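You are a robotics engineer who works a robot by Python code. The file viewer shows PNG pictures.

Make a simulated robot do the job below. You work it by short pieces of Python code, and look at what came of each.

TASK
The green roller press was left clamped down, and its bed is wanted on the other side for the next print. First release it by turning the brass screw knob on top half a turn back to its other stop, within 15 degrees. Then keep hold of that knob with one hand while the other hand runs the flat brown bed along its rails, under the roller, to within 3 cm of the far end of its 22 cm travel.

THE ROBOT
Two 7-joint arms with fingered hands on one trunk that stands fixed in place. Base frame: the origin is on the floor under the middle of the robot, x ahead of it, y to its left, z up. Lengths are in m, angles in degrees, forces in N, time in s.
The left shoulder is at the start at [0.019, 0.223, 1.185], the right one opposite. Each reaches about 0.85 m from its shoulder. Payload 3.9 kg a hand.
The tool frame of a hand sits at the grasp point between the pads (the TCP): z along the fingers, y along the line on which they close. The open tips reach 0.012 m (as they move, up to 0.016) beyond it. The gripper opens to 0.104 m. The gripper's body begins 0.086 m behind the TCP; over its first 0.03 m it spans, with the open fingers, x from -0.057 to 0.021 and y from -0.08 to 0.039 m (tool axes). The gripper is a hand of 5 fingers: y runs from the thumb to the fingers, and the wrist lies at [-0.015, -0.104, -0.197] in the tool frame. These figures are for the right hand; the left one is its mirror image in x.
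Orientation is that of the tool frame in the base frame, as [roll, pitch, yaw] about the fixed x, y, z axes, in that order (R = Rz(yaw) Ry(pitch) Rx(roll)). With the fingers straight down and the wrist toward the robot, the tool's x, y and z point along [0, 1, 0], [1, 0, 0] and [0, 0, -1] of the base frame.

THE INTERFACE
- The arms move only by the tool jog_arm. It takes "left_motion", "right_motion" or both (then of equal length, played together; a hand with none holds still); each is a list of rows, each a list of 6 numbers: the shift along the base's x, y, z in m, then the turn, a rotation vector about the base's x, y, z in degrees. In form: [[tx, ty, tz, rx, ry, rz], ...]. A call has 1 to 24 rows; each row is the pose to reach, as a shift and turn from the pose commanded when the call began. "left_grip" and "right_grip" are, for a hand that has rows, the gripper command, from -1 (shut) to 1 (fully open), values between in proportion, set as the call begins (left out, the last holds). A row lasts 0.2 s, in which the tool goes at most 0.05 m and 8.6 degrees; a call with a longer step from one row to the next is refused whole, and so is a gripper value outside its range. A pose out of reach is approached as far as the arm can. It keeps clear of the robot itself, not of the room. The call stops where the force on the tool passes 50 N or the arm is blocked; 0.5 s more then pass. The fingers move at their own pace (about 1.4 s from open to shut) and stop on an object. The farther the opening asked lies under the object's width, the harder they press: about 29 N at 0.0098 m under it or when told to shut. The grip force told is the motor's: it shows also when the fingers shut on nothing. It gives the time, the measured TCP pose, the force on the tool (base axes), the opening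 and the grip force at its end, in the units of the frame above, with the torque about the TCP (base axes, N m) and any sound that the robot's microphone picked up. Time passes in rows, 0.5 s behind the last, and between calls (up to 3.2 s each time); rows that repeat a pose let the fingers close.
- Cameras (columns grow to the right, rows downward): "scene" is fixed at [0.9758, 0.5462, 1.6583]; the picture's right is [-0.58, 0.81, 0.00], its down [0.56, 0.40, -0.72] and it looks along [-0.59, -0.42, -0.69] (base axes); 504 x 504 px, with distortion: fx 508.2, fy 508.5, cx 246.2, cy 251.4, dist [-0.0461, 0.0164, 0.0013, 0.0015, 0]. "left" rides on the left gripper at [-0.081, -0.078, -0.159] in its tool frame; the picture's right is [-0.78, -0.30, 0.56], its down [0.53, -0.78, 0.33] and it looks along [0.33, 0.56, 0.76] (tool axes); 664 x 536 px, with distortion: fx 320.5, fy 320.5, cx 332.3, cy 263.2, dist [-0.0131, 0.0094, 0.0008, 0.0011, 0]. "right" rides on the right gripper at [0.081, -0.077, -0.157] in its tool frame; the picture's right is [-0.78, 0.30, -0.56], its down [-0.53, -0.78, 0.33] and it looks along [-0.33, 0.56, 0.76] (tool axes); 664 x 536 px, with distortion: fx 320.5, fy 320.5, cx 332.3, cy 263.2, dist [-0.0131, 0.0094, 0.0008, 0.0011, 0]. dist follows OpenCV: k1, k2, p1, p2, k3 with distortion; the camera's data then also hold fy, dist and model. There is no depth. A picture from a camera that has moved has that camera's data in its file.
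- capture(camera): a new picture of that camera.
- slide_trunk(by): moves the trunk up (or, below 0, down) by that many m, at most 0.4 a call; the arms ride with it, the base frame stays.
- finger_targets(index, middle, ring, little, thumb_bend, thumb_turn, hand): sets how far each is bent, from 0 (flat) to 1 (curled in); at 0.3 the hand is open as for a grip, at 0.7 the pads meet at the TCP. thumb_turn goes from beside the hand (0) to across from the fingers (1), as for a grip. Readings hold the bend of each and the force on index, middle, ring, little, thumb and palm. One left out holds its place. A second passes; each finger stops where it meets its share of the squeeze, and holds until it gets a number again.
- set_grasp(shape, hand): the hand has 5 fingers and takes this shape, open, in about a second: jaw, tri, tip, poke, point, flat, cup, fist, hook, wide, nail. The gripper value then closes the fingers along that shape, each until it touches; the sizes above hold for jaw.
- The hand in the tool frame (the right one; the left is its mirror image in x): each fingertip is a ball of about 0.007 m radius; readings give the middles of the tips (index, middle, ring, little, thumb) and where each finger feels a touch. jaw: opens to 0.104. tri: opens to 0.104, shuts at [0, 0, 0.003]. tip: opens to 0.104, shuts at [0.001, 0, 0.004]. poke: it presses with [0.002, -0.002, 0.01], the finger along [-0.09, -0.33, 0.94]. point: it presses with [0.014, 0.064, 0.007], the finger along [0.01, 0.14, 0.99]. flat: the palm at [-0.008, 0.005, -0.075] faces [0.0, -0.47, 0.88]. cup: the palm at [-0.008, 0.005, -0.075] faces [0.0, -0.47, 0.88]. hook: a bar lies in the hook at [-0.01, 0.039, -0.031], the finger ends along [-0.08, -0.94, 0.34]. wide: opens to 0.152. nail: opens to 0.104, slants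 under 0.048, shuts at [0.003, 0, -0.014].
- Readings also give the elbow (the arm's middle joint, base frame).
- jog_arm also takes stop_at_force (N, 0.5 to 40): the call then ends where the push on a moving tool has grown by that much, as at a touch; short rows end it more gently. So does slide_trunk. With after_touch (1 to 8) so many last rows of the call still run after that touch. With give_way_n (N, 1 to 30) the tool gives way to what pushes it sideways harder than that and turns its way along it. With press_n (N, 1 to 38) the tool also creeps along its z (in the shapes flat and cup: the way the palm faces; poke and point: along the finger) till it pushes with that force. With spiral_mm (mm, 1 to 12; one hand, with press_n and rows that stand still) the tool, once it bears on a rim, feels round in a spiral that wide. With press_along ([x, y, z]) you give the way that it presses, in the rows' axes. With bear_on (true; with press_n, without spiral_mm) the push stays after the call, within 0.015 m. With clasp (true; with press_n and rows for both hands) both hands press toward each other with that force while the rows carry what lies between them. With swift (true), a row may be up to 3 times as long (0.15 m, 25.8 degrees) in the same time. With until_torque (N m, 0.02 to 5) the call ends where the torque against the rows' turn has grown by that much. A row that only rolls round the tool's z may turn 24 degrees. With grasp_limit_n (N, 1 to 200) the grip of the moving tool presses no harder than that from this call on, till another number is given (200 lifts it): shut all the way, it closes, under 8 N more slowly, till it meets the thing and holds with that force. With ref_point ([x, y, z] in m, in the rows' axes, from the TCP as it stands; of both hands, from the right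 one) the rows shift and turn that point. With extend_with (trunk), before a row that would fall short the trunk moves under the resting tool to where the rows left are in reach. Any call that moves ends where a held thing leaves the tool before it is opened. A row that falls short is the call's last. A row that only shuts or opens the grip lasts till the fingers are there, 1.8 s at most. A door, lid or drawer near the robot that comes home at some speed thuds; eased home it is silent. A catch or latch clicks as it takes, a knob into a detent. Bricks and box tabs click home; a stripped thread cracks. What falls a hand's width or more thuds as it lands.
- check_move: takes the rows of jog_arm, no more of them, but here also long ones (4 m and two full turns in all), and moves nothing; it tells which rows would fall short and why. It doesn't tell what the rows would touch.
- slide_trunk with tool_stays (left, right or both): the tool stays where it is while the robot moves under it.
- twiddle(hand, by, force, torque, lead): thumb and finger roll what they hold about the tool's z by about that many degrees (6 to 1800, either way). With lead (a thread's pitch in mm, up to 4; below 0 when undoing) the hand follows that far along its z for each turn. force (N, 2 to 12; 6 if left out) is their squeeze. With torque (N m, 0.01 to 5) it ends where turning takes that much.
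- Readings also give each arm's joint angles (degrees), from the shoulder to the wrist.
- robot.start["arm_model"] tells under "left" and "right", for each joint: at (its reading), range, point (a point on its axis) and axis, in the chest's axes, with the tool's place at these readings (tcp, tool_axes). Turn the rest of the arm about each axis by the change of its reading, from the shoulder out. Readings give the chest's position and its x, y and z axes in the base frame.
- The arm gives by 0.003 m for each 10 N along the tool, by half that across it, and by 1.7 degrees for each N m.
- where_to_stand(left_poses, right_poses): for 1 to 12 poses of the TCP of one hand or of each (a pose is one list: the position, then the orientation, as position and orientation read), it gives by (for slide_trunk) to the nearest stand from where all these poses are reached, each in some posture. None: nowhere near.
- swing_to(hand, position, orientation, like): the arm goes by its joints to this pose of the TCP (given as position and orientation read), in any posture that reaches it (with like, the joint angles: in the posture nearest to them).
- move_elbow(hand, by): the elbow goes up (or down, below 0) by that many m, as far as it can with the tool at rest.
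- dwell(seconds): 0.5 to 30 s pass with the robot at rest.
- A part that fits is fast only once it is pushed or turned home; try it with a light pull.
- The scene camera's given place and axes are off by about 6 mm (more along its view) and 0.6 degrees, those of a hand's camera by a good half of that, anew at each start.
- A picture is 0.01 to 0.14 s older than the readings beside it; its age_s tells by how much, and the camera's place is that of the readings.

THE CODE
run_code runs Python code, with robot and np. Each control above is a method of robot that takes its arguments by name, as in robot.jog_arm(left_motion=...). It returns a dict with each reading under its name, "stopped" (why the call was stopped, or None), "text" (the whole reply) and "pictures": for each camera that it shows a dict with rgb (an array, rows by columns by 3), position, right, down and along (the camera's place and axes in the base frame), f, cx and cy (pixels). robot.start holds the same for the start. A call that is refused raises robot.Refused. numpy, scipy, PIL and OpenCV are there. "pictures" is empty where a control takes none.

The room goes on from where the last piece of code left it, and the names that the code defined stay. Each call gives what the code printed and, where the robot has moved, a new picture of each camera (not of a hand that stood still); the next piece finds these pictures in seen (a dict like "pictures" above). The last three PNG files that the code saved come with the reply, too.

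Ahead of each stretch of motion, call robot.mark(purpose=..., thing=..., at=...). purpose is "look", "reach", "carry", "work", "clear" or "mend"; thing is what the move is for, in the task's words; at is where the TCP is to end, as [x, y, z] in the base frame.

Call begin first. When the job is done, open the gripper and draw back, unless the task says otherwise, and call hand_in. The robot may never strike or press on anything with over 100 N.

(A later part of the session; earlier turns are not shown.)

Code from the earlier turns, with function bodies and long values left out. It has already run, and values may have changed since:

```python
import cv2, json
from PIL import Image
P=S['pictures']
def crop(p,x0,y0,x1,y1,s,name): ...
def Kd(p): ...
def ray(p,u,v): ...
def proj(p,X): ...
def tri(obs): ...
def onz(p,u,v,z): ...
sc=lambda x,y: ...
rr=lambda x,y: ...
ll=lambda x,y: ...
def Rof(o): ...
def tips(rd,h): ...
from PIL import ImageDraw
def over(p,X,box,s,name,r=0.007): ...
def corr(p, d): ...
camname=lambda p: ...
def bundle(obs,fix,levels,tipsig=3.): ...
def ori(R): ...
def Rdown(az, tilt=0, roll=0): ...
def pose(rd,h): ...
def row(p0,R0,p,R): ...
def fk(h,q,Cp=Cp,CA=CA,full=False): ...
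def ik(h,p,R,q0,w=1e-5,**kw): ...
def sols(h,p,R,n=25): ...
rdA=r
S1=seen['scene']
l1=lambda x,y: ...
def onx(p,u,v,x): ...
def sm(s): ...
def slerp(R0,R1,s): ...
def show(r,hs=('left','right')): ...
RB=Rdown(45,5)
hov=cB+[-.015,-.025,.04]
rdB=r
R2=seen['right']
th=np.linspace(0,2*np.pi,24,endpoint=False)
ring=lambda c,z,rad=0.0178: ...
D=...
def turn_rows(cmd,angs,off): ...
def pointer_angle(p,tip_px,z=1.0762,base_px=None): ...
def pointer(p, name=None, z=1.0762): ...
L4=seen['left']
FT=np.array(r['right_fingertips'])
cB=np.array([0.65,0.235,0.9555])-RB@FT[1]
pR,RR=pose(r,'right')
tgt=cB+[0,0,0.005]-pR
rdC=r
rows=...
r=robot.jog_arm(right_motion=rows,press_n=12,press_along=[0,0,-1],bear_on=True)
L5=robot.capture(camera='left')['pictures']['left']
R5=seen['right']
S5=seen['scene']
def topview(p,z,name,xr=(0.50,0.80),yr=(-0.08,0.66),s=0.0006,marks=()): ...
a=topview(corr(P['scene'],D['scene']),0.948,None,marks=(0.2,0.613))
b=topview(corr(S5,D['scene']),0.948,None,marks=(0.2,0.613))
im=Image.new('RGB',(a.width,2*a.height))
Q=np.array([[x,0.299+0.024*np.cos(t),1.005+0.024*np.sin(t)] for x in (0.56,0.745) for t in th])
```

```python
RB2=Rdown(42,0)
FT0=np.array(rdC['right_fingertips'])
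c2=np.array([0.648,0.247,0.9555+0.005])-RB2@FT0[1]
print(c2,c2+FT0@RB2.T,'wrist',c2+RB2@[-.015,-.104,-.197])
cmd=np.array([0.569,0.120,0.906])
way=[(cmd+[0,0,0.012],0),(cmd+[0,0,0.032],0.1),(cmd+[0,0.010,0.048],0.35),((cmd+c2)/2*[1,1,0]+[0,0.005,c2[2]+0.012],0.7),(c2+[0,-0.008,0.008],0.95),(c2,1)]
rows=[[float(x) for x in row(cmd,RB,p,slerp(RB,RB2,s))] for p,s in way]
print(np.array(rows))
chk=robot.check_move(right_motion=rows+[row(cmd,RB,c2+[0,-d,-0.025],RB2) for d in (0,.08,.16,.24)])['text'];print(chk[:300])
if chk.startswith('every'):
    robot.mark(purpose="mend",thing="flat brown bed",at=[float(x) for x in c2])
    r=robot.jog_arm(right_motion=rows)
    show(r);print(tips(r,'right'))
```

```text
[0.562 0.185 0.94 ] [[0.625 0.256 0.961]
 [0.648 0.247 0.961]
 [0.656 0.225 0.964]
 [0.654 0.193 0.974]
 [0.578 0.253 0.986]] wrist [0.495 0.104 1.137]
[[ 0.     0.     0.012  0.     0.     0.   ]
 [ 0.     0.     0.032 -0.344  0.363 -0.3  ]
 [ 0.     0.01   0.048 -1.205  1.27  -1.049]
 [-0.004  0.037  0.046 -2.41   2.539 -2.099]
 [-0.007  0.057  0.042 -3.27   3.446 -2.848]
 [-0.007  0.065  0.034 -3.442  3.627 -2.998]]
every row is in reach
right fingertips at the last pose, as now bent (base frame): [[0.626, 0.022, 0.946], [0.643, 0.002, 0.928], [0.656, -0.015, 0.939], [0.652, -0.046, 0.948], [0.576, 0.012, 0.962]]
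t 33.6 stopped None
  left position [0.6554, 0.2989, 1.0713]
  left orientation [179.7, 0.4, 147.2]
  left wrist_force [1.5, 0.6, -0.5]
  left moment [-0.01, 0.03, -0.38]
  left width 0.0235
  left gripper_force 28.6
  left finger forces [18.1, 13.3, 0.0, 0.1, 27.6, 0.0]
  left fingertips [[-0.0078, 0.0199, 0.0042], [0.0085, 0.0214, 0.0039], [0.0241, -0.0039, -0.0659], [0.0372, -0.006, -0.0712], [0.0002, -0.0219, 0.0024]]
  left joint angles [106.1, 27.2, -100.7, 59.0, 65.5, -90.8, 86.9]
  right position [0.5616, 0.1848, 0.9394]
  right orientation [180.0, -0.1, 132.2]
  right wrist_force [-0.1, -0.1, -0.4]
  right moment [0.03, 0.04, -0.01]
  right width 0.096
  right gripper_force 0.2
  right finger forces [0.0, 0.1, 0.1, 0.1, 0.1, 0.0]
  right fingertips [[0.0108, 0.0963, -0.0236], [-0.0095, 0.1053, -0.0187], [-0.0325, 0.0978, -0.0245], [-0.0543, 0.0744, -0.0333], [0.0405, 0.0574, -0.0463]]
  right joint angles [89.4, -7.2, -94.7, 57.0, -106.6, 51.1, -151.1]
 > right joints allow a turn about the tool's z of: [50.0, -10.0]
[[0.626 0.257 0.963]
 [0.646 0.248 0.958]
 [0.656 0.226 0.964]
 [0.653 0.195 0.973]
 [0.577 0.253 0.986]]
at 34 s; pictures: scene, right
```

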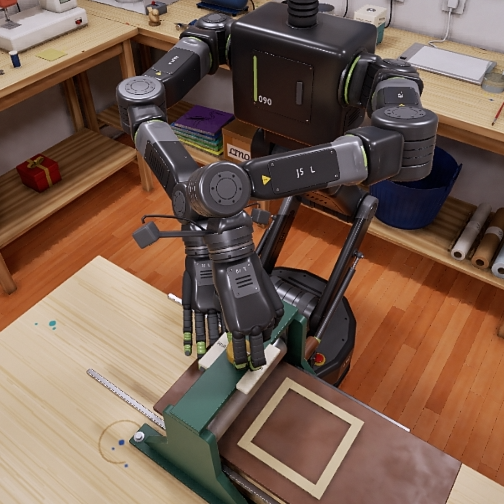

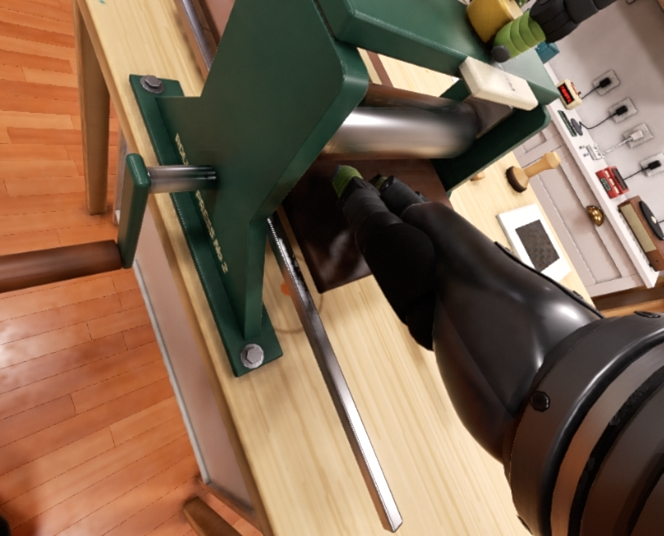

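```python
robot.mark(purpose="work",thing="brass screw knob",at=[float(x) for x in r['left_position']])
r=robot.jog_arm(left_motion=[[0,0,0,0,0,-2]])
print(r['left_moment'],r['left_wrist_force'],r['left_orientation'])
robot.mark(purpose="work",thing="flat brown bed",at=[float(c2[0]),float(c2[1]-0.22),0.92])
rows=[[0,0,-d,0,0,0] for d in (0.004,0.008,0.011,0.013,0.013,0.013,0.013,0.013)]
r=robot.jog_arm(right_motion=rows,press_n=24,press_along=[0,0,-1],bear_on=True)
show(r);print(r['right_bend'],r.get('right_touch'));print(tips(r,'right'))
```

```text
[0.02, 0.02, -0.32] [0.5, 1.9, 0.3] [179.9, 0.3, 145.4]
t 36.3 stopped None
  left position [0.6554, 0.3003, 1.0724]
  left orientation [179.8, 0.3, 145.5]
  left wrist_force [3.2, 2.7, -0.5]
  left moment [0.03, -0.04, -0.31]
  left width 0.0237
  left gripper_force 28.6
  left finger forces [18.8, 14.6, 0.1, 0.0, 24.8, 0.0]
  left fingertips [[-0.0074, 0.0206, 0.0037], [0.0091, 0.021, 0.0049], [0.0241, -0.0039, -0.0659], [0.0372, -0.006, -0.0712], [-0.0016, -0.0213, 0.0031]]
  left joint angles [105.7, 27.5, -100.5, 58.7, 65.4, -89.7, 85.2]
  right position [0.5626, 0.1876, 0.9186]
  right orientation [174.8, -0.3, 132.2]
  right wrist_force [-5.0, -6.6, 21.6]
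  right moment [1.49, -1.93, -0.19]
  right width 0.0
  right gripper_force 0.0
  right finger forces [4.5, 12.6, 4.4, 0.0, 0.1, 0.1]
  right fingertips [[0.0124, 0.0974, -0.026], [-0.0113, 0.1096, -0.0245], [-0.0328, 0.0996, -0.0267], [-0.055, 0.0747, -0.034], [0.0405, 0.0574, -0.0463]]
  right joint angles [86.8, -5.8, -97.0, 59.4, -113.2, 44.2, -146.0]
 > right joints allow a turn about the tool's z of: [50.0, -10.0]
[0.0, 0.0, 0.0, 0.01, 0.7, 0.0] [[0.0125, 0.0973, -0.0212], [-0.0106, 0.1104, -0.0198], [-0.0327, 0.0994, -0.0211], None, None]
[[0.625 0.26  0.953]
 [0.65  0.251 0.953]
 [0.656 0.228 0.954]
 [0.653 0.195 0.959]
 [0.575 0.253 0.97 ]]
at 36 s; pictures: scene, right
```

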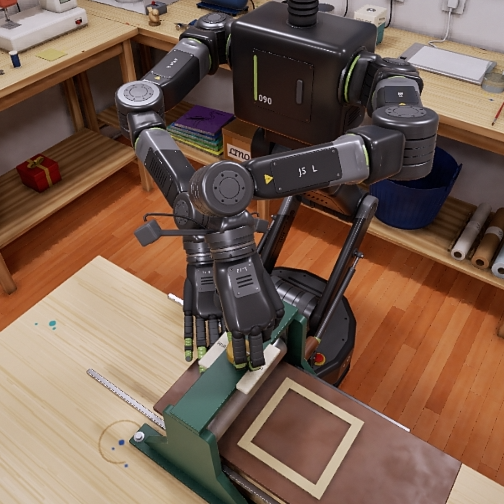

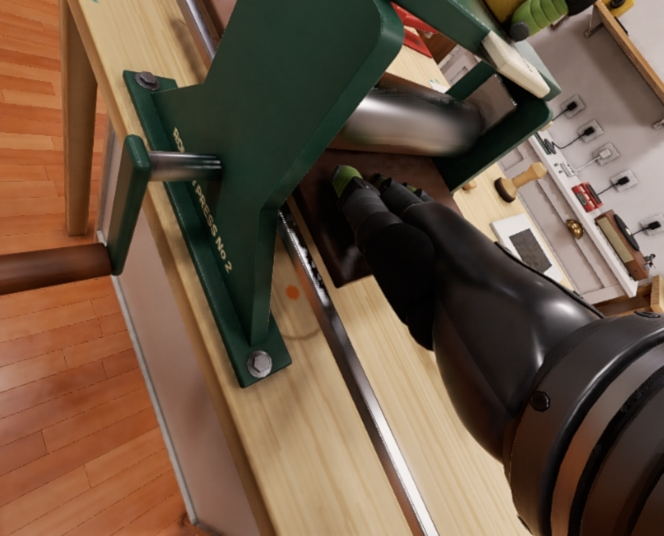

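```python
rows=[[0,-d,0,0,0,0] for d in (0.002,0.005,0.009,0.013,0.017,0.021)]
r=robot.jog_arm(right_motion=rows,press_n=24,press_along=[0,0,-1],bear_on=True)
show(r);print(r['right_bend'],r.get('right_touch'));print(tips(r,'right'))
S6=robot.capture(camera='scene')['pictures']['scene']
topview(corr(S6,D['scene']),0.948,'a.png',marks=(0.2,0.613))
```

```text
t 38.0 stopped None
  left position [0.6555, 0.3005, 1.0723]
  left orientation [180.0, 0.4, 145.5]
  left wrist_force [4.2, 0.4, -0.2]
  left moment [0.0, -0.03, -0.26]
  left width 0.0237
  left gripper_force 29.1
  left finger forces [18.2, 14.3, 0.0, 0.0, 26.0, 0.0]
  left fingertips [[-0.0079, 0.0201, 0.0044], [0.0091, 0.021, 0.0049], [0.0241, -0.0039, -0.0659], [0.0372, -0.006, -0.0712], [-0.0016, -0.0213, 0.0031]]
  left joint angles [105.9, 27.5, -100.4, 59.3, 65.4, -90.0, 85.5]
  right position [0.5634, 0.1753, 0.9184]
  right orientation [175.0, 0.2, 134.0]
  right wrist_force [4.1, 11.5, 23.3]
  right moment [1.16, -1.69, 0.67]
  right width 0.0
  right gripper_force 0.0
  right finger forces [4.0, 13.7, 5.3, 0.1, 0.0, 0.0]
  right fingertips [[0.0139, 0.0971, -0.026], [-0.0077, 0.1091, -0.0244], [-0.0318, 0.0978, -0.0251], [-0.055, 0.0747, -0.034], [0.0405, 0.0574, -0.0463]]
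  right joint angles [87.0, -2.6, -96.8, 63.0, -112.7, 43.9, -147.8]
 > right joints allow a turn about the tool's z of: [60.0, -10.0]
[0.0, 0.0, 0.0, 0.0, 0.7, 0.0] [[0.0131, 0.0968, -0.021], [-0.0078, 0.1102, -0.0202], [-0.0312, 0.0979, -0.0215], None, None]
[[0.622 0.251 0.953]
 [0.645 0.244 0.952]
 [0.654 0.219 0.952]
 [0.653 0.185 0.959]
 [0.573 0.241 0.969]]
at 38 s; pictures: scene, right, a.png
```

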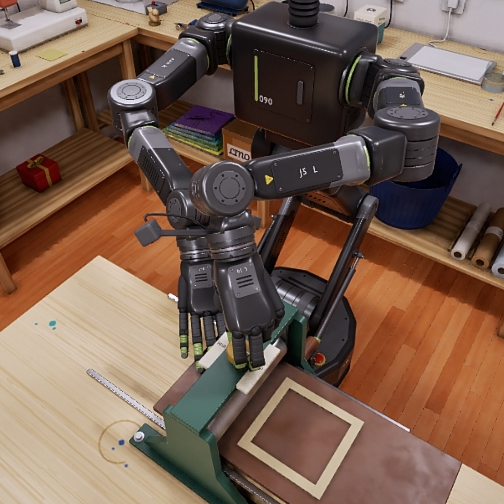

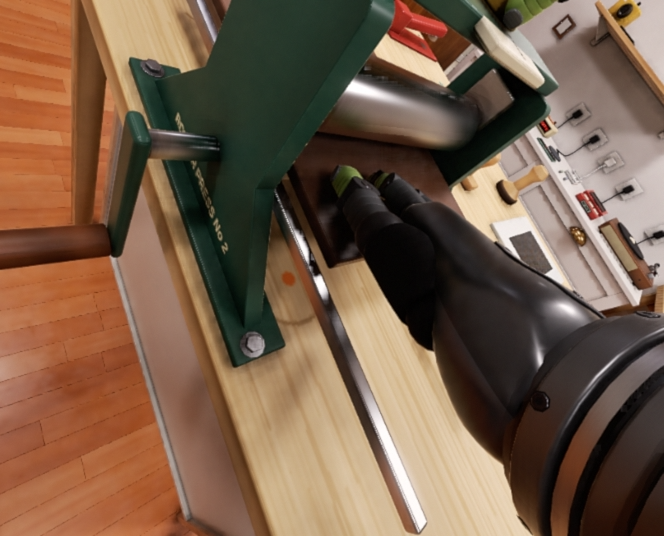

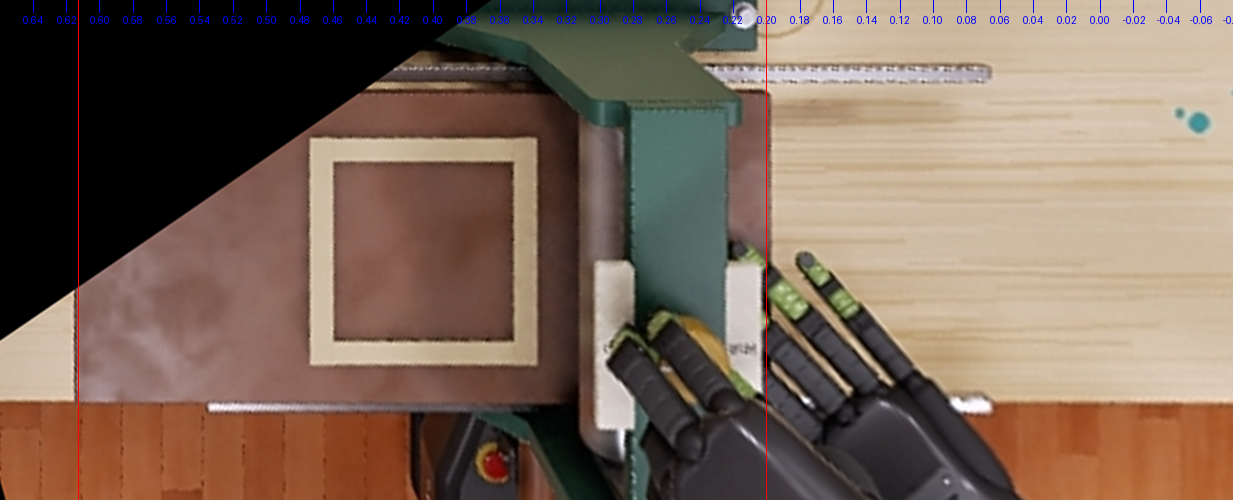

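```python
rows=[[0,0,-d,0,0,0] for d in (0.003,0.006,0.008,0.008,0.008,0.008)]+[[0,-d,-0.008,0,0,0] for d in (0.002,0.005,0.009,0.013,0.017,0.02)]
r=robot.jog_arm(right_motion=rows,press_n=36,press_along=[0,0,-1],bear_on=True)
show(r);print(r['right_bend'],r.get('right_touch'));print(tips(r,'right'))
S6=robot.capture(camera='scene')['pictures']['scene']
topview(corr(S6,D['scene']),0.948,'a.png',marks=(0.2,0.613))
```

```text
t 41.0 stopped None
  left position [0.6553, 0.3005, 1.0724]
  left orientation [179.9, 0.4, 145.5]
  left wrist_force [6.2, 0.1, 0.1]
  left moment [0.03, -0.04, -0.27]
  left width 0.0237
  left gripper_force 28.7
  left finger forces [18.5, 14.4, 0.0, 0.0, 25.5, 0.0]
  left fingertips [[-0.0079, 0.0201, 0.0044], [0.0091, 0.021, 0.0049], [0.0241, -0.0039, -0.0659], [0.0372, -0.006, -0.0712], [-0.0016, -0.0213, 0.0031]]
  left joint angles [105.8, 27.3, -100.4, 58.9, 65.3, -89.9, 85.4]
  right position [0.5631, 0.1611, 0.9144]
  right orientation [172.5, 0.3, 135.7]
  right wrist_force [2.5, 18.5, 35.5]
  right moment [1.59, -2.56, 1.25]
  right width 0.0
  right gripper_force 0.1
  right finger forces [8.6, 17.3, 9.0, 0.0, 0.1, 0.0]
  right fingertips [[0.0125, 0.0981, -0.0263], [-0.0097, 0.1101, -0.024], [-0.0315, 0.0996, -0.0254], [-0.0531, 0.0754, -0.0348], [0.0405, 0.0574, -0.0463]]
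  right joint angles [86.1, 1.2, -97.4, 67.4, -115.6, 40.6, -146.8]
 > right joints allow a turn about the tool's z of: [70.0, -10.0]
[0.0, 0.0, 0.0, 0.0, 0.7, 0.0] [[0.0133, 0.0974, -0.023], [-0.0096, 0.109, -0.0205], [-0.0307, 0.098, -0.0225], None, None]
[[0.62  0.237 0.953]
 [0.644 0.23  0.953]
 [0.652 0.208 0.953]
 [0.65  0.174 0.959]
 [0.569 0.226 0.968]]
at 41 s; pictures: scene, right, a.png
```

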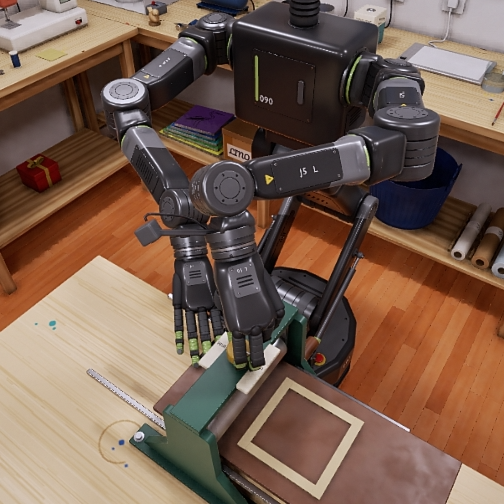

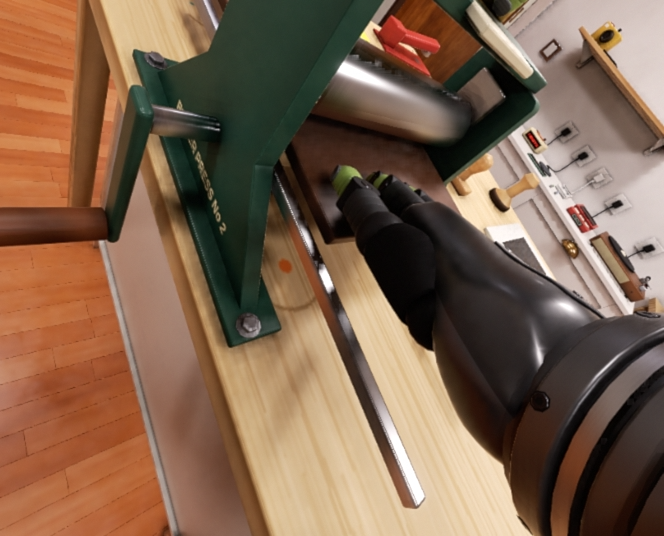

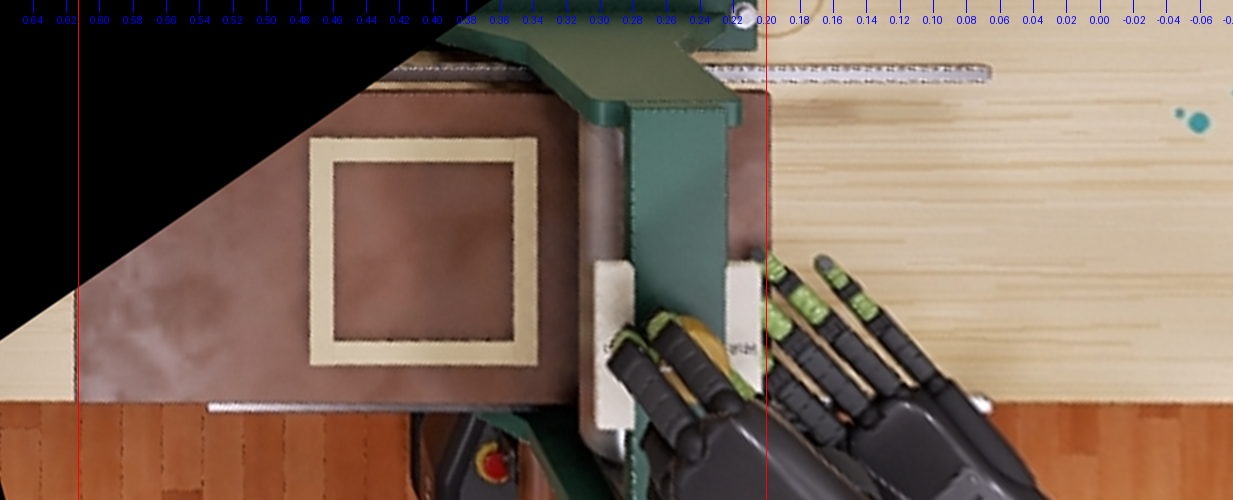

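```python
def avgcap(cam,n=4):
    ps=[robot.capture(camera=cam)['pictures'][cam] for i in range(n)]
    p=dict(ps[-1]);p['rgb']=np.mean([q['rgb'].astype(float) for q in ps],0);return p
S7=avgcap('scene',3)
def edges(p):
    pc=corr(p,D['scene'])
    ys=np.arange(0.32,0.50,0.0002);xs=np.arange(0.61,0.69,0.002)
    W=np.array([[x,y,0.953] for x in xs for y in ys]);uv=proj(pc,W).reshape(len(xs),len(ys),2).astype(np.float32)
    g=cv2.remap(p['rgb'].astype(np.float32)[...,1],uv[...,0],uv[...,1],cv2.INTER_CUBIC).mean(0)
    dg=np.gradient(g);out=[]
    for y0 in (0.339,0.353,0.461,0.475):
        m=abs(ys-y0)<0.005;w=dg[m]**2;out.append((ys[m]*w).sum()/w.sum())
    return np.array(out)*1000
for nm,p in [('start',P['scene']),('S1',S1),('S5',S5),('now',S7)]: print(nm,edges(p))
R7=avgcap('right',2);L7=avgcap('left',2)
crop(R7,60,60,400,400,3.5,'a.png');crop(L7,230,130,660,536,2.8,'b.png')
crop(P['left'],420,215,600,365,6.5,'c.png')
print(pointer(corr(L7,D['left'])))
```

```text
start [339.434 353.46  460.861 474.896]
S1 [339.439 353.473 460.859 474.894]
S5 [339.43  353.451 460.857 474.887]
now [339.394 353.426 460.819 474.859]
90.28422437802483
at 41 s; pictures: a.png, b.png, c.png
```

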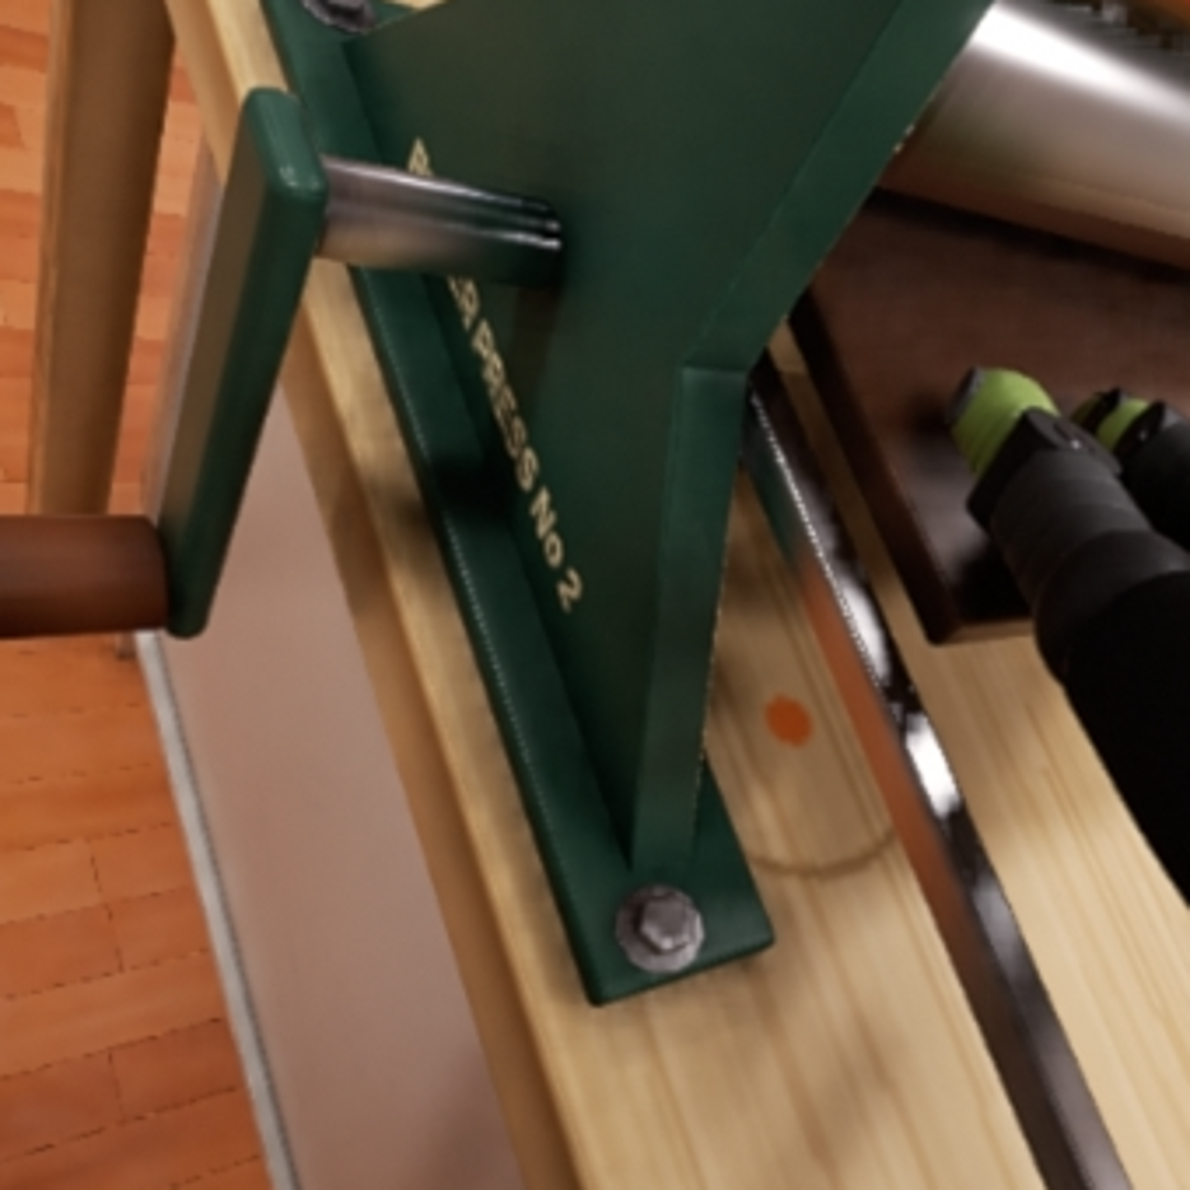

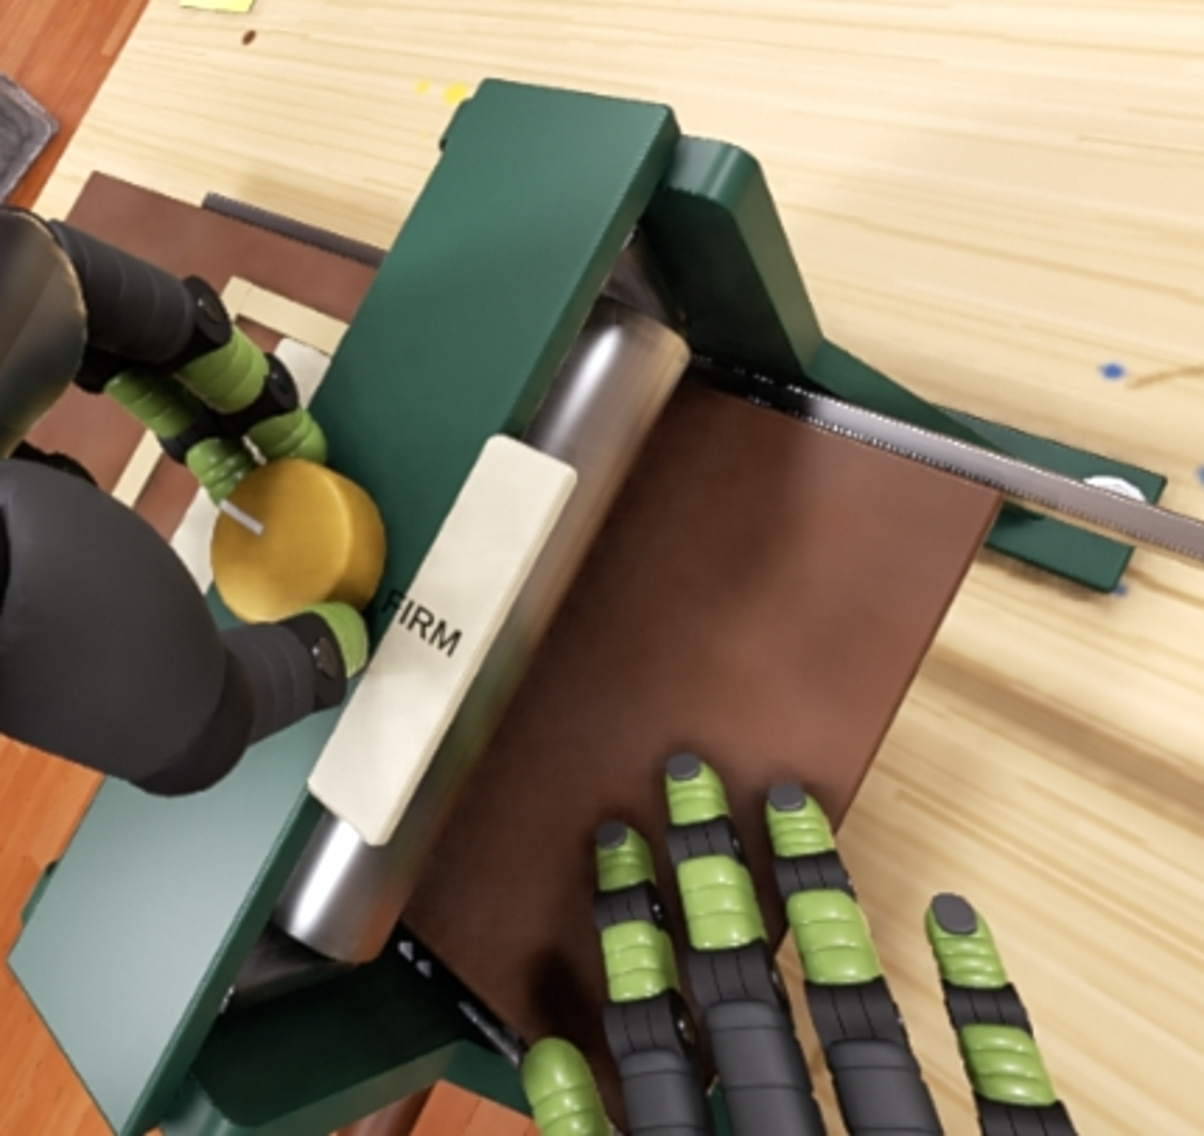

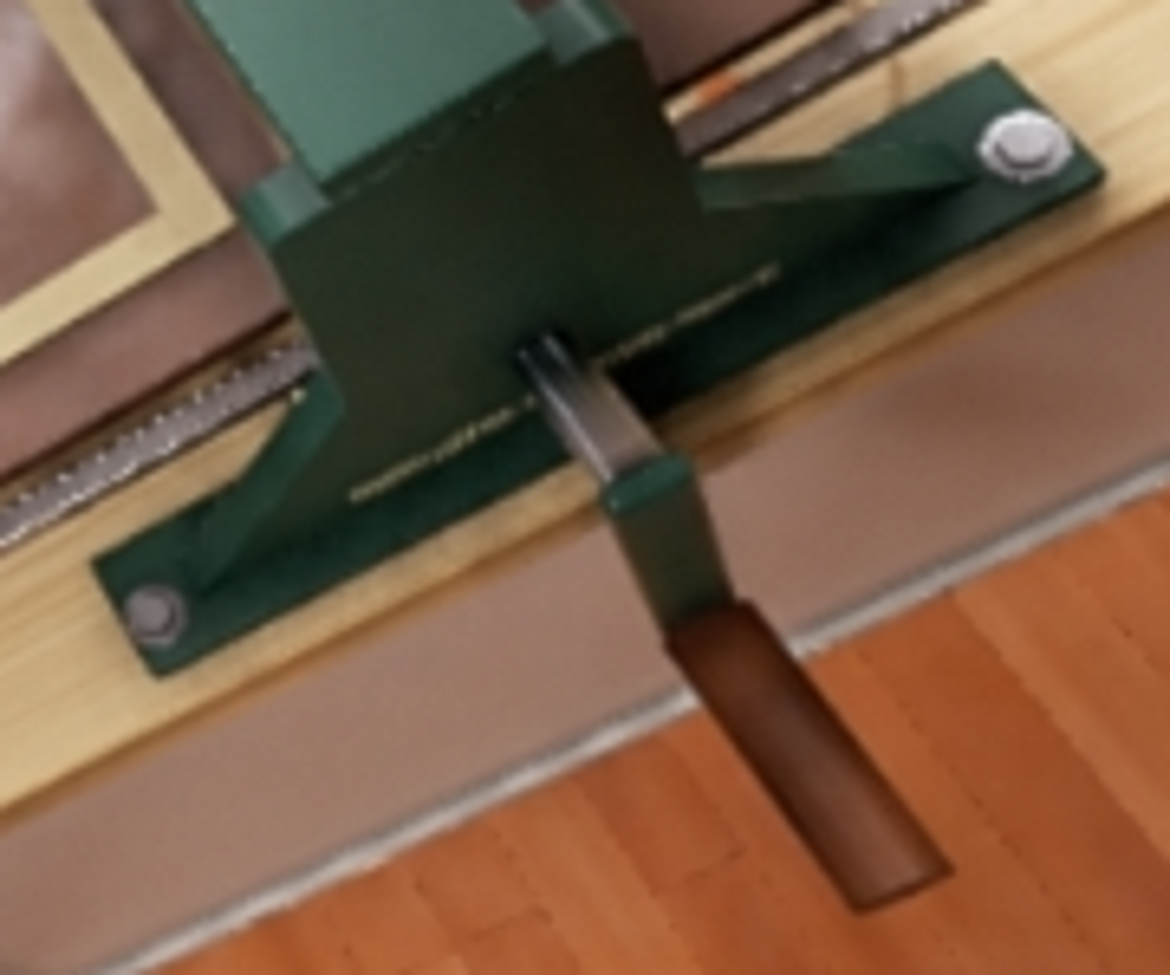

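```python
S7=avgcap('scene',8)
def flow(a,b,box):
    x0,y0,x1,y1=box
    A=a['rgb'].astype(np.float64);B=b['rgb'].astype(np.float64)
    A=cv2.GaussianBlur(A,(0,0),.7);B=cv2.GaussianBlur(B,(0,0),.7)
    M=(A+B)/2;gy,gx=np.gradient(M,axis=(0,1))
    sl=(slice(y0,y1),slice(x0,x1))
    J=np.stack([gx[sl].ravel(),gy[sl].ravel(),M[sl].ravel(),np.ones(M[sl].size)],1)
    s,res,_,_=np.linalg.lstsq(J,(A-B)[sl].ravel(),rcond=None)
    sd=np.sqrt(np.diag(np.linalg.inv(J.T@J))*res/len(J))*2.5
    return np.round(s[:2],3),np.round(sd[:2],3)
boxes={'crank handle':(306,338,317,356),'cream corner':(312,486,328,502),'cream corner2':(352,414,368,430),'bolt far':(130,428,148,446),'rail end':(84,365,100,380),'foot':(300,362,312,374)}
for k,bx in boxes.items(): print(k,'start->S5',flow(P['scene'],S5,bx),'start->now',flow(P['scene'],S7,bx),'S5->now',flow(S5,S7,bx))
ps=corr(P['scene'],D['scene'])
print('1 mm in -y at handle',proj(ps,[0.45,0.298,0.806])-proj(ps,[0.45,0.299,0.806]),proj(ps,[0.45,0.299,0.806]),proj(ps,[0.40,0.299,0.806]))
ims=[Image.fromarray(np.clip(p['rgb'],0,255).astype(np.uint8)).crop((295,325,335,375)).resize((400,500),Image.BICUBIC) for p in (P['scene'],S5,S7)]
im=Image.new('RGB',(1200,500));[im.paste(i,(400*k,0)) for k,i in enumerate(ims)];im.save('a.png')
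```

```text
crank handle start->S5 (array([ 0.227, -0.056]), array([0.045, 0.054])) start->now (array([0.378, 0.164]), array([0.058, 0.071])) S5->now (array([0.174, 0.183]), array([0.046, 0.056]))
cream corner start->S5 (array([-0.007,  0.007]), array([0.013, 0.015])) start->now (array([-0.031, -0.01 ]), array([0.012, 0.014])) S5->now (array([-0.024, -0.017]), array([0.006, 0.007]))
cream corner2 start->S5 (array([-0.006, -0.034]), array([0.01 , 0.009])) start->now (array([-0.025, -0.033]), array([0.01 , 0.008])) S5->now (array([-0.018,  0.   ]), array([0.004, 0.004]))
bolt far start->S5 (array([-0.001,  0.009]), array([0.007, 0.006])) start->now (array([-0.002,  0.003]), array([0.006, 0.005])) S5->now (array([-0.001, -0.006]), array([0.003, 0.003]))
rail end start->S5 (array([-0.067,  0.098]), array([0.033, 0.03 ])) start->now (array([-0.081,  0.099]), array([0.032, 0.029])) S5->now (array([-0.012, -0.001]), array([0.011, 0.01 ]))
foot start->S5 (array([0.136, 0.23 ]), array([0.045, 0.051])) start->now (array([0.106, 0.215]), array([0.043, 0.048])) S5->now (array([-0.028, -0.016]), array([0.015, 0.017]))
1 mm in -y at handle [[-0.436 -0.243]] [[301.47  358.672]] [[314.082 341.604]]
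at 41 s; pictures: a.png
```

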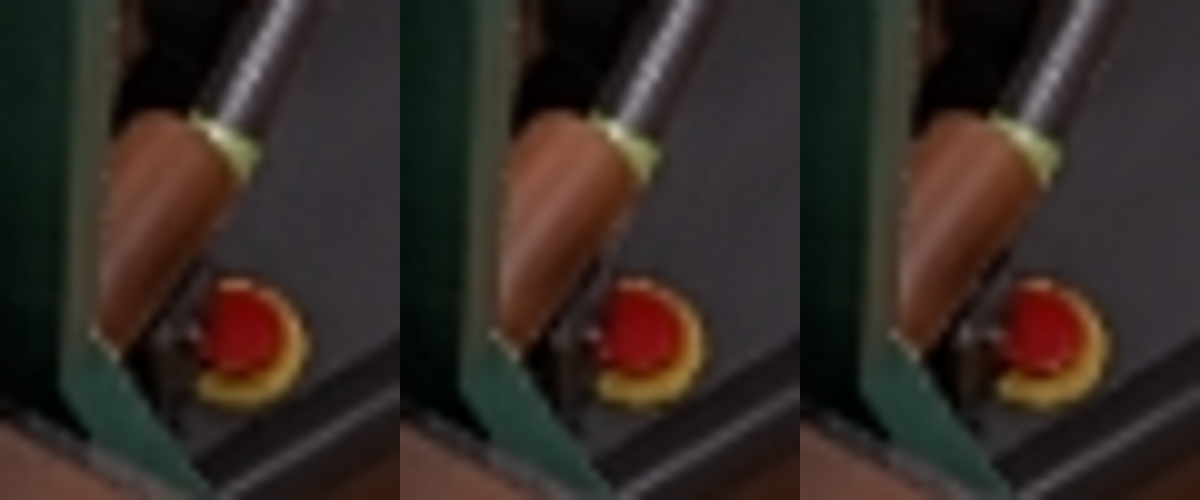

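```python
R7=avgcap('right',4);L7=avgcap('left',4)
r=robot.dwell(seconds=8)
print(r['right_wrist_force'],r['right_position'],r['left_wrist_force'],r['left_moment'],r['left_position'])
S8=avgcap('scene',8);R8=avgcap('right',4);L8=avgcap('left',4)
print(edges(S7),edges(S8))
for k,bx in boxes.items(): print(k,flow(S7,S8,bx))
rb={'handle':(10,200,100,248),'crank low':(98,215,125,248),'hub':(125,80,155,125),'bolt':(232,310,265,340),'text':(195,170,230,240),'bed corner':(318,225,345,248),'bolt2':(140,50,170,72)}
for k,bx in rb.items(): print('right',k,flow(R7,R8,bx))
```

```text
[1.7, 16.9, 36.5] [0.5633, 0.1604, 0.9143] [6.6, -0.1, 0.2] [0.03, -0.05, -0.14] [0.6554, 0.3004, 1.0724]
[339.394 353.427 460.822 474.86 ] [339.287 353.324 460.716 474.771]
crank handle (array([0.158, 0.219]), array([0.049, 0.058]))
cream corner (array([-0.052, -0.026]), array([0.009, 0.01 ]))
cream corner2 (array([-0.076, -0.046]), array([0.007, 0.006]))
bolt far (array([0.003, 0.003]), array([0.003, 0.003]))
rail end (array([-0.012, -0.003]), array([0.005, 0.004]))
foot (array([0.02 , 0.038]), array([0.019, 0.022]))
right handle (array([-1.818, -0.542]), array([0.027, 0.008]))
right crank low (array([-1.398, -0.445]), array([0.025, 0.026]))
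right hub (array([-0.877,  0.8  ]), array([0.019, 0.026]))
right bolt (array([-1.92, -1.46]), array([0.069, 0.062]))
right text (array([-1.63 , -0.243]), array([0.017, 0.028]))
right bed corner (array([-2.202, -0.881]), array([0.057, 0.06 ]))
right bolt2 (array([-1.169,  2.455]), array([0.18 , 0.114]))
at 49 s; pictures: scene
```

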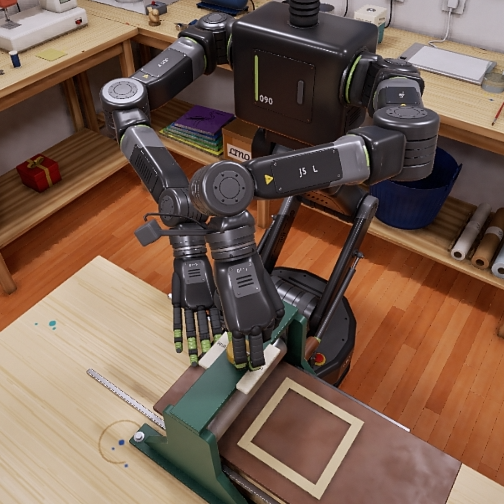

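```python
def sideview(p,rd,h,xt,name,yr=(-0.11,0.09),zr=(-0.14,0.03),s=0.0002):
    pos,R=pose(rd,h)
    ny=int((yr[1]-yr[0])/s);nz=int((zr[1]-zr[0])/s)
    ii,jj=np.mgrid[0:nz,0:ny]
    W=pos+np.stack([np.full(ii.shape,xt),yr[0]+jj*s,zr[0]+ii*s],-1).reshape(-1,3)@R.T
    uv=proj(p,W).reshape(nz,ny,2).astype(np.float32)
    dep=((W-p['position'])@p['along']).reshape(nz,ny);uv[dep<0.01]=-10
    im=Image.fromarray(cv2.remap(np.clip(255*(p['rgb']/255.)**.7,0,255).astype(np.uint8),uv[...,0],uv[...,1],cv2.INTER_CUBIC))
    d=ImageDraw.Draw(im)
    for y in np.arange(-0.1,0.09,0.02):
        j=(y-yr[0])/s;d.line([j,0,j,nz],fill=(0,120,255));d.text((j+2,2),'%.2f'%y,fill=(255,0,0))
    for z in np.arange(-0.14,0.03,0.02):
        i=(z-zr[0])/s;d.line([0,i,ny,i],fill=(0,120,255));d.text((2,i+2),'%.2f'%z,fill=(255,0,0))
    for t in rd[h+'_fingertips']:
        j=(t[1]-yr[0])/s;i=(t[2]-zr[0])/s;q=0.007/s;d.ellipse([j-q,i-q,j+q,i+q],outline=(255,0,0))
    if name: im.save(name)
    return im
sideview(corr(L8,D['left']),r,'left',-0.004,'a.png')
sideview(corr(S1,D['scene']),rdA,'left',0.004,'b.png',yr=(-0.17,0.09),zr=(-0.25,0.03),s=0.0003)
sideview(corr(R2,D['right']),rdB,'left',-0.009,'c.png')
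print(r['text'])
```

```text
t: 49.0
left_position: [0.6554, 0.3004, 1.0724]
left_orientation: [179.8, 0.6, 145.6]
left_wrist_force: [6.6, -0.1, 0.2]
left_mean force: [6.92, -0.27, 0.12]
left_moment: [0.03, -0.05, -0.14]
left_width: 0.0237
left_gripper_force: 29.3
left_shape: tri
left_bend: [0.6, 0.59, 1.0, 1.0, 0.58, 1.0]
left_finger forces: [18.4, 15.2, 0.0, 0.1, 25.6, 0.0]
left_fingertips: [[-0.0078, 0.0206, 0.0037], [0.0091, 0.021, 0.0049], [0.0241, -0.0039, -0.0659], [0.0372, -0.006, -0.0712], [0.0003, -0.0213, 0.0026]]
left_touch: [[-0.0069, 0.0171, 0.0038], [0.007, 0.0175, 0.0036], -, -, [0.0003, -0.0165, 0.0034]]
left_joint angles: [105.7, 27.3, -100.4, 58.8, 65.3, -89.8, 85.4]
left_elbow: [0.3127, 0.3567, 1.252]
right_position: [0.5633, 0.1604, 0.9143]
right_orientation: [172.1, 0.2, 135.6]
right_wrist_force: [1.7, 16.9, 36.5]
right_mean force: [2.73, 18.14, 36.95]
right_still pressing with: 36
right_moment: [1.79, -2.71, 1.19]
right_width: 0.0
right_gripper_force: 0.0
right_shape: flat
right_bend: [0.0, 0.0, 0.0, 0.0, 0.7, 0.0]
right_finger forces: [11.1, 17.0, 9.0, 0.0, 0.0, 0.0]
right_fingertips: [[0.0118, 0.0959, -0.0243], [-0.0108, 0.1078, -0.0216], [-0.0335, 0.0976, -0.0239], [-0.0556, 0.0751, -0.0359], [0.0405, 0.0574, -0.0463]]
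right_touch: [[0.0119, 0.0959, -0.0204], [-0.011, 0.1084, -0.0181], [-0.0327, 0.0967, -0.0207], -, -]
right_joint angles: [86.2, 1.7, -97.4, 68.0, -116.2, 40.2, -146.2]
right_elbow: [0.3455, -0.2115, 1.1457]
trunk travel left (down, up): [-0.296, 0.095]
chest position: [-0.0198, 0.0035, 1.1817]
chest axes: [[0.9994, 0.0, -0.0338], [-0.0001, 1.0, -0.0028], [0.0338, 0.0028, 0.9994]]
at 49 s; pictures: a.png, b.png, c.png
```

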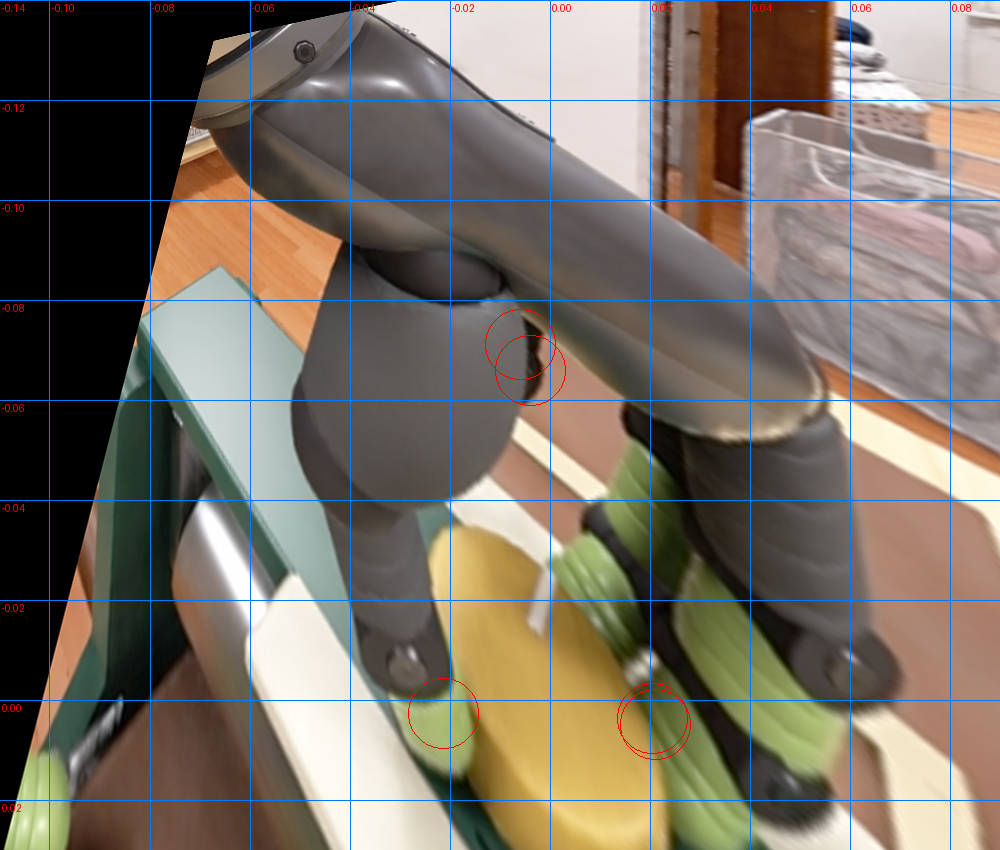

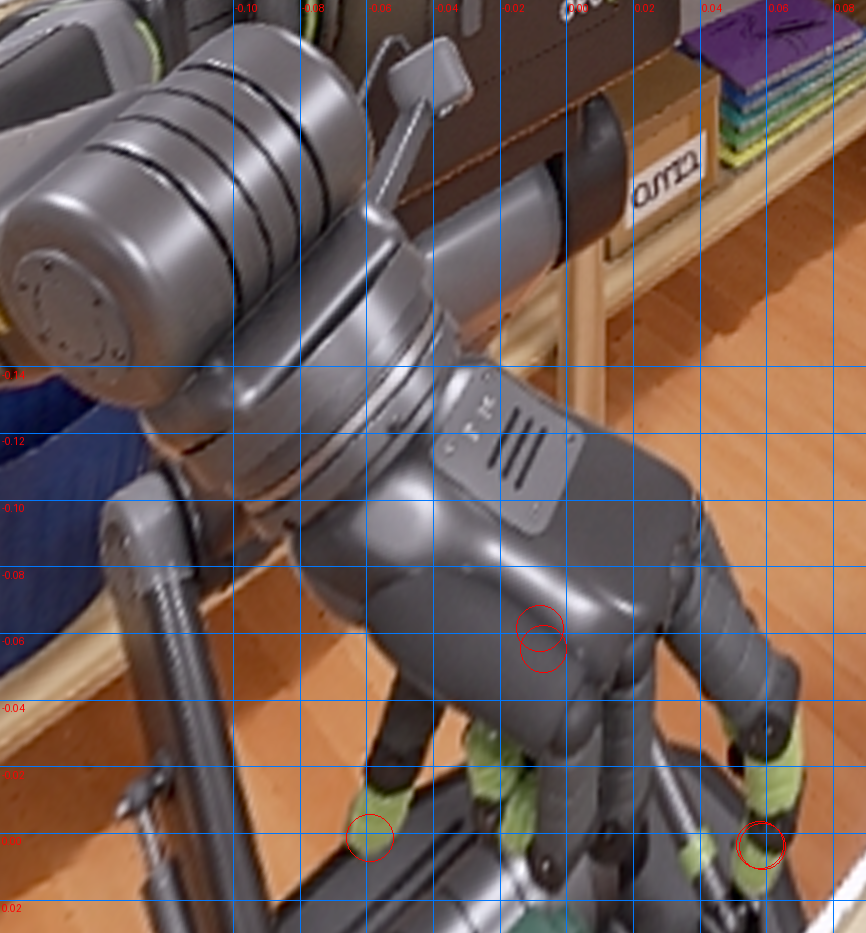

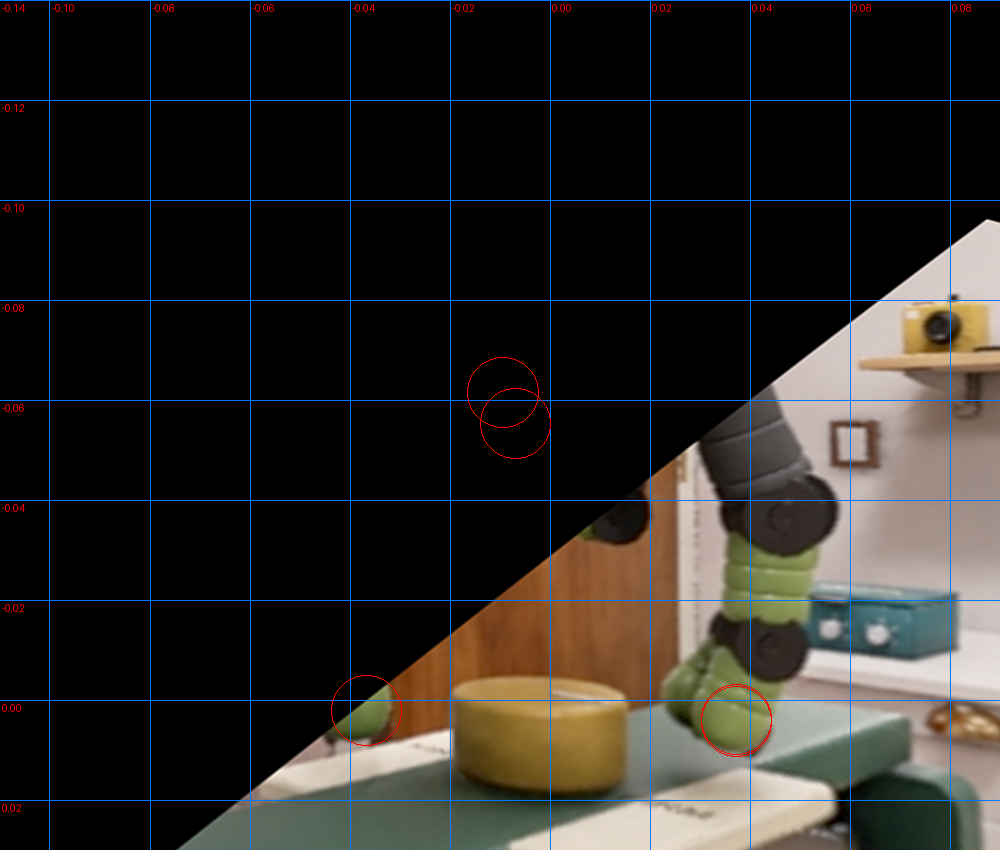

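```python
cmd=np.array([0.562,0.144,0.9035])
Cp=np.array(r['chest position']);CA=np.array(r['chest axes']).T
for az,tilt,x in [(52,38,0.632),(48,38,0.635),(56,38,0.632),(45,40,0.64)]:
    R=Rdown(az,tilt);c=np.array([x,0.21,0.928])
    way=[(cmd+[0,0,.05],RB2),(np.array([0.595,0.14,0.95]),slerp(RB2,R,.5)),(c+[0,-.065,0],R),(c,R)]+[(c+[0,-d,0],R) for d in (.06,.12,.18,.24)]
    rows=[row(cmd,RB2,p,Q) for p,Q in way]
    print(az,tilt,robot.check_move(right_motion=rows)['text'][:260].split('\n')[0])
    q=np.array(r['right_joint angles'])
    for p,Q in way:
        q,e=ik('right',p,Q,q,Cp=Cp,CA=CA);print('   ',np.round(q),round(e,4),fk('right',q,Cp,CA,True)[2][[3,5]].ravel())
```

```text
52 38 every row is in reach
    [  91.   -0.  -94.   65. -106.   52. -151.] 0.0 [ 0.347 -0.201  1.174  0.494  0.063  1.151]
    [  84.    9.  -92.   71. -122.   32. -149.] 0.0 [ 0.343 -0.251  1.133  0.496  0.009  1.102]
    [  73.    9.  -89.   62. -130.    5. -155.] 0.0 [ 0.329 -0.255  1.077  0.518 -0.025  1.019]
    [  73.   -2.  -88.   51. -130.    5. -155.] 0.0 [ 0.33  -0.19   1.077  0.518  0.04   1.019]
    [  73.    8.  -88.   62. -130.    6. -155.] 0.0 [ 0.33  -0.25   1.076  0.518 -0.02   1.019]
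    [  76.   18.  -94.   69. -127.    2. -154.] 0.0 [ 0.326 -0.302  1.092  0.518 -0.08   1.019]
    [  81.   25. -102.   73. -126.   -5. -149.] 0.0 [ 0.318 -0.344  1.119  0.518 -0.14   1.019]
    [  86.   32. -111.   75. -128.  -12. -143.] 0.0 [ 0.307 -0.377  1.144  0.518 -0.2    1.019]
48 38 every row is in reach
    [  91.   -0.  -94.   65. -106.   52. -151.] 0.0 [ 0.347 -0.201  1.174  0.494  0.063  1.151]
    [  83.    8.  -91.   72. -126.   34. -144.] 0.0 [ 0.343 -0.25   1.13   0.491  0.013  1.102]
    [  68.    8.  -79.   64. -145.   12. -149.] 0.0 [ 0.32  -0.25   1.05   0.51  -0.016  1.019]
    [  68.   -3.  -78.   53. -147.   12. -149.] 0.0 [ 0.319 -0.185  1.052  0.51   0.049  1.019]
    [  68.    8.  -79.   63. -145.   12. -149.] 0.0 [ 0.32  -0.246  1.05   0.51  -0.011  1.019]
    [  69.   17.  -82.   71. -141.   10. -148.] 0.0 [ 0.315 -0.3    1.061  0.51  -0.071  1.019]
    [  73.   26.  -89.   75. -137.    4. -147.] 0.0 [ 0.307 -0.347  1.083  0.51  -0.131  1.019]
    [  78.   33.  -98.   77. -135.   -3. -143.] 0.0 [ 0.296 -0.385  1.112  0.51  -0.191  1.019]
56 38 every row is in reach
    [  91.   -0.  -94.   65. -106.   52. -151.] 0.0 [ 0.347 -0.201  1.174  0.494  0.063  1.151]
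    [  84.    9.  -92.   70. -117.   30. -154.] 0.0 [ 0.344 -0.251  1.135  0.502  0.005  1.102]
    [  83.    8. -107.   59. -121.   -6. -148.] 0.0 [ 0.342 -0.246  1.123  0.53  -0.032  1.019]
    [  83.   -4. -109.   47. -120.   -6. -145.] 0.0 [ 0.34  -0.18   1.121  0.53   0.033  1.019]
    [  83.    7. -107.   58. -122.   -6. -148.] 0.0 [ 0.342 -0.241  1.122  0.53  -0.027  1.019]
    [  85.   15. -110.   65. -122.   -9. -147.] 0.0 [ 0.337 -0.291  1.134  0.53  -0.087  1.019]
    [  88.   22. -115.   69. -124.  -15. -143.] 0.0 [ 0.328 -0.33   1.151  0.53  -0.147  1.019]
    [  91.   28. -121.   71. -127.  -21. -139.] 0.0 [ 0.316 -0.362  1.167  0.53  -0.207  1.019]
45 40 every row is in reach
    [  91.   -0.  -94.   65. -106.   52. -151.] 0.0 [ 0.347 -0.201  1.174  0.494  0.063  1.151]
    [  82.    9.  -89.   74. -132.   35. -140.] 0.0 [ 0.342 -0.251  1.123  0.486  0.015  1.1  ]
    [  63.    7.  -73.   64. -156.   14. -144.] 0.0 [ 0.31  -0.244  1.029  0.504 -0.012  1.012]
    [  64.   -4.  -71.   53. -159.   14. -144.] 0.0 [ 0.309 -0.178  1.033  0.504  0.053  1.012]
    [  63.    6.  -73.   64. -156.   14. -144.] 0.0 [ 0.31  -0.239  1.029  0.504 -0.007  1.012]
    [  64.   16.  -75.   71. -152.   12. -144.] 0.0 [ 0.306 -0.294  1.037  0.504 -0.067  1.012]
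    [  67.   25.  -80.   76. -148.    8. -143.] 0.0 [ 0.297 -0.344  1.054  0.504 -0.127  1.012]
    [  71.   33.  -87.   78. -145.    1. -140.] 0.0 [ 0.286 -0.385  1.079  0.504 -0.187  1.012]
at 49 s; pictures: scene
```

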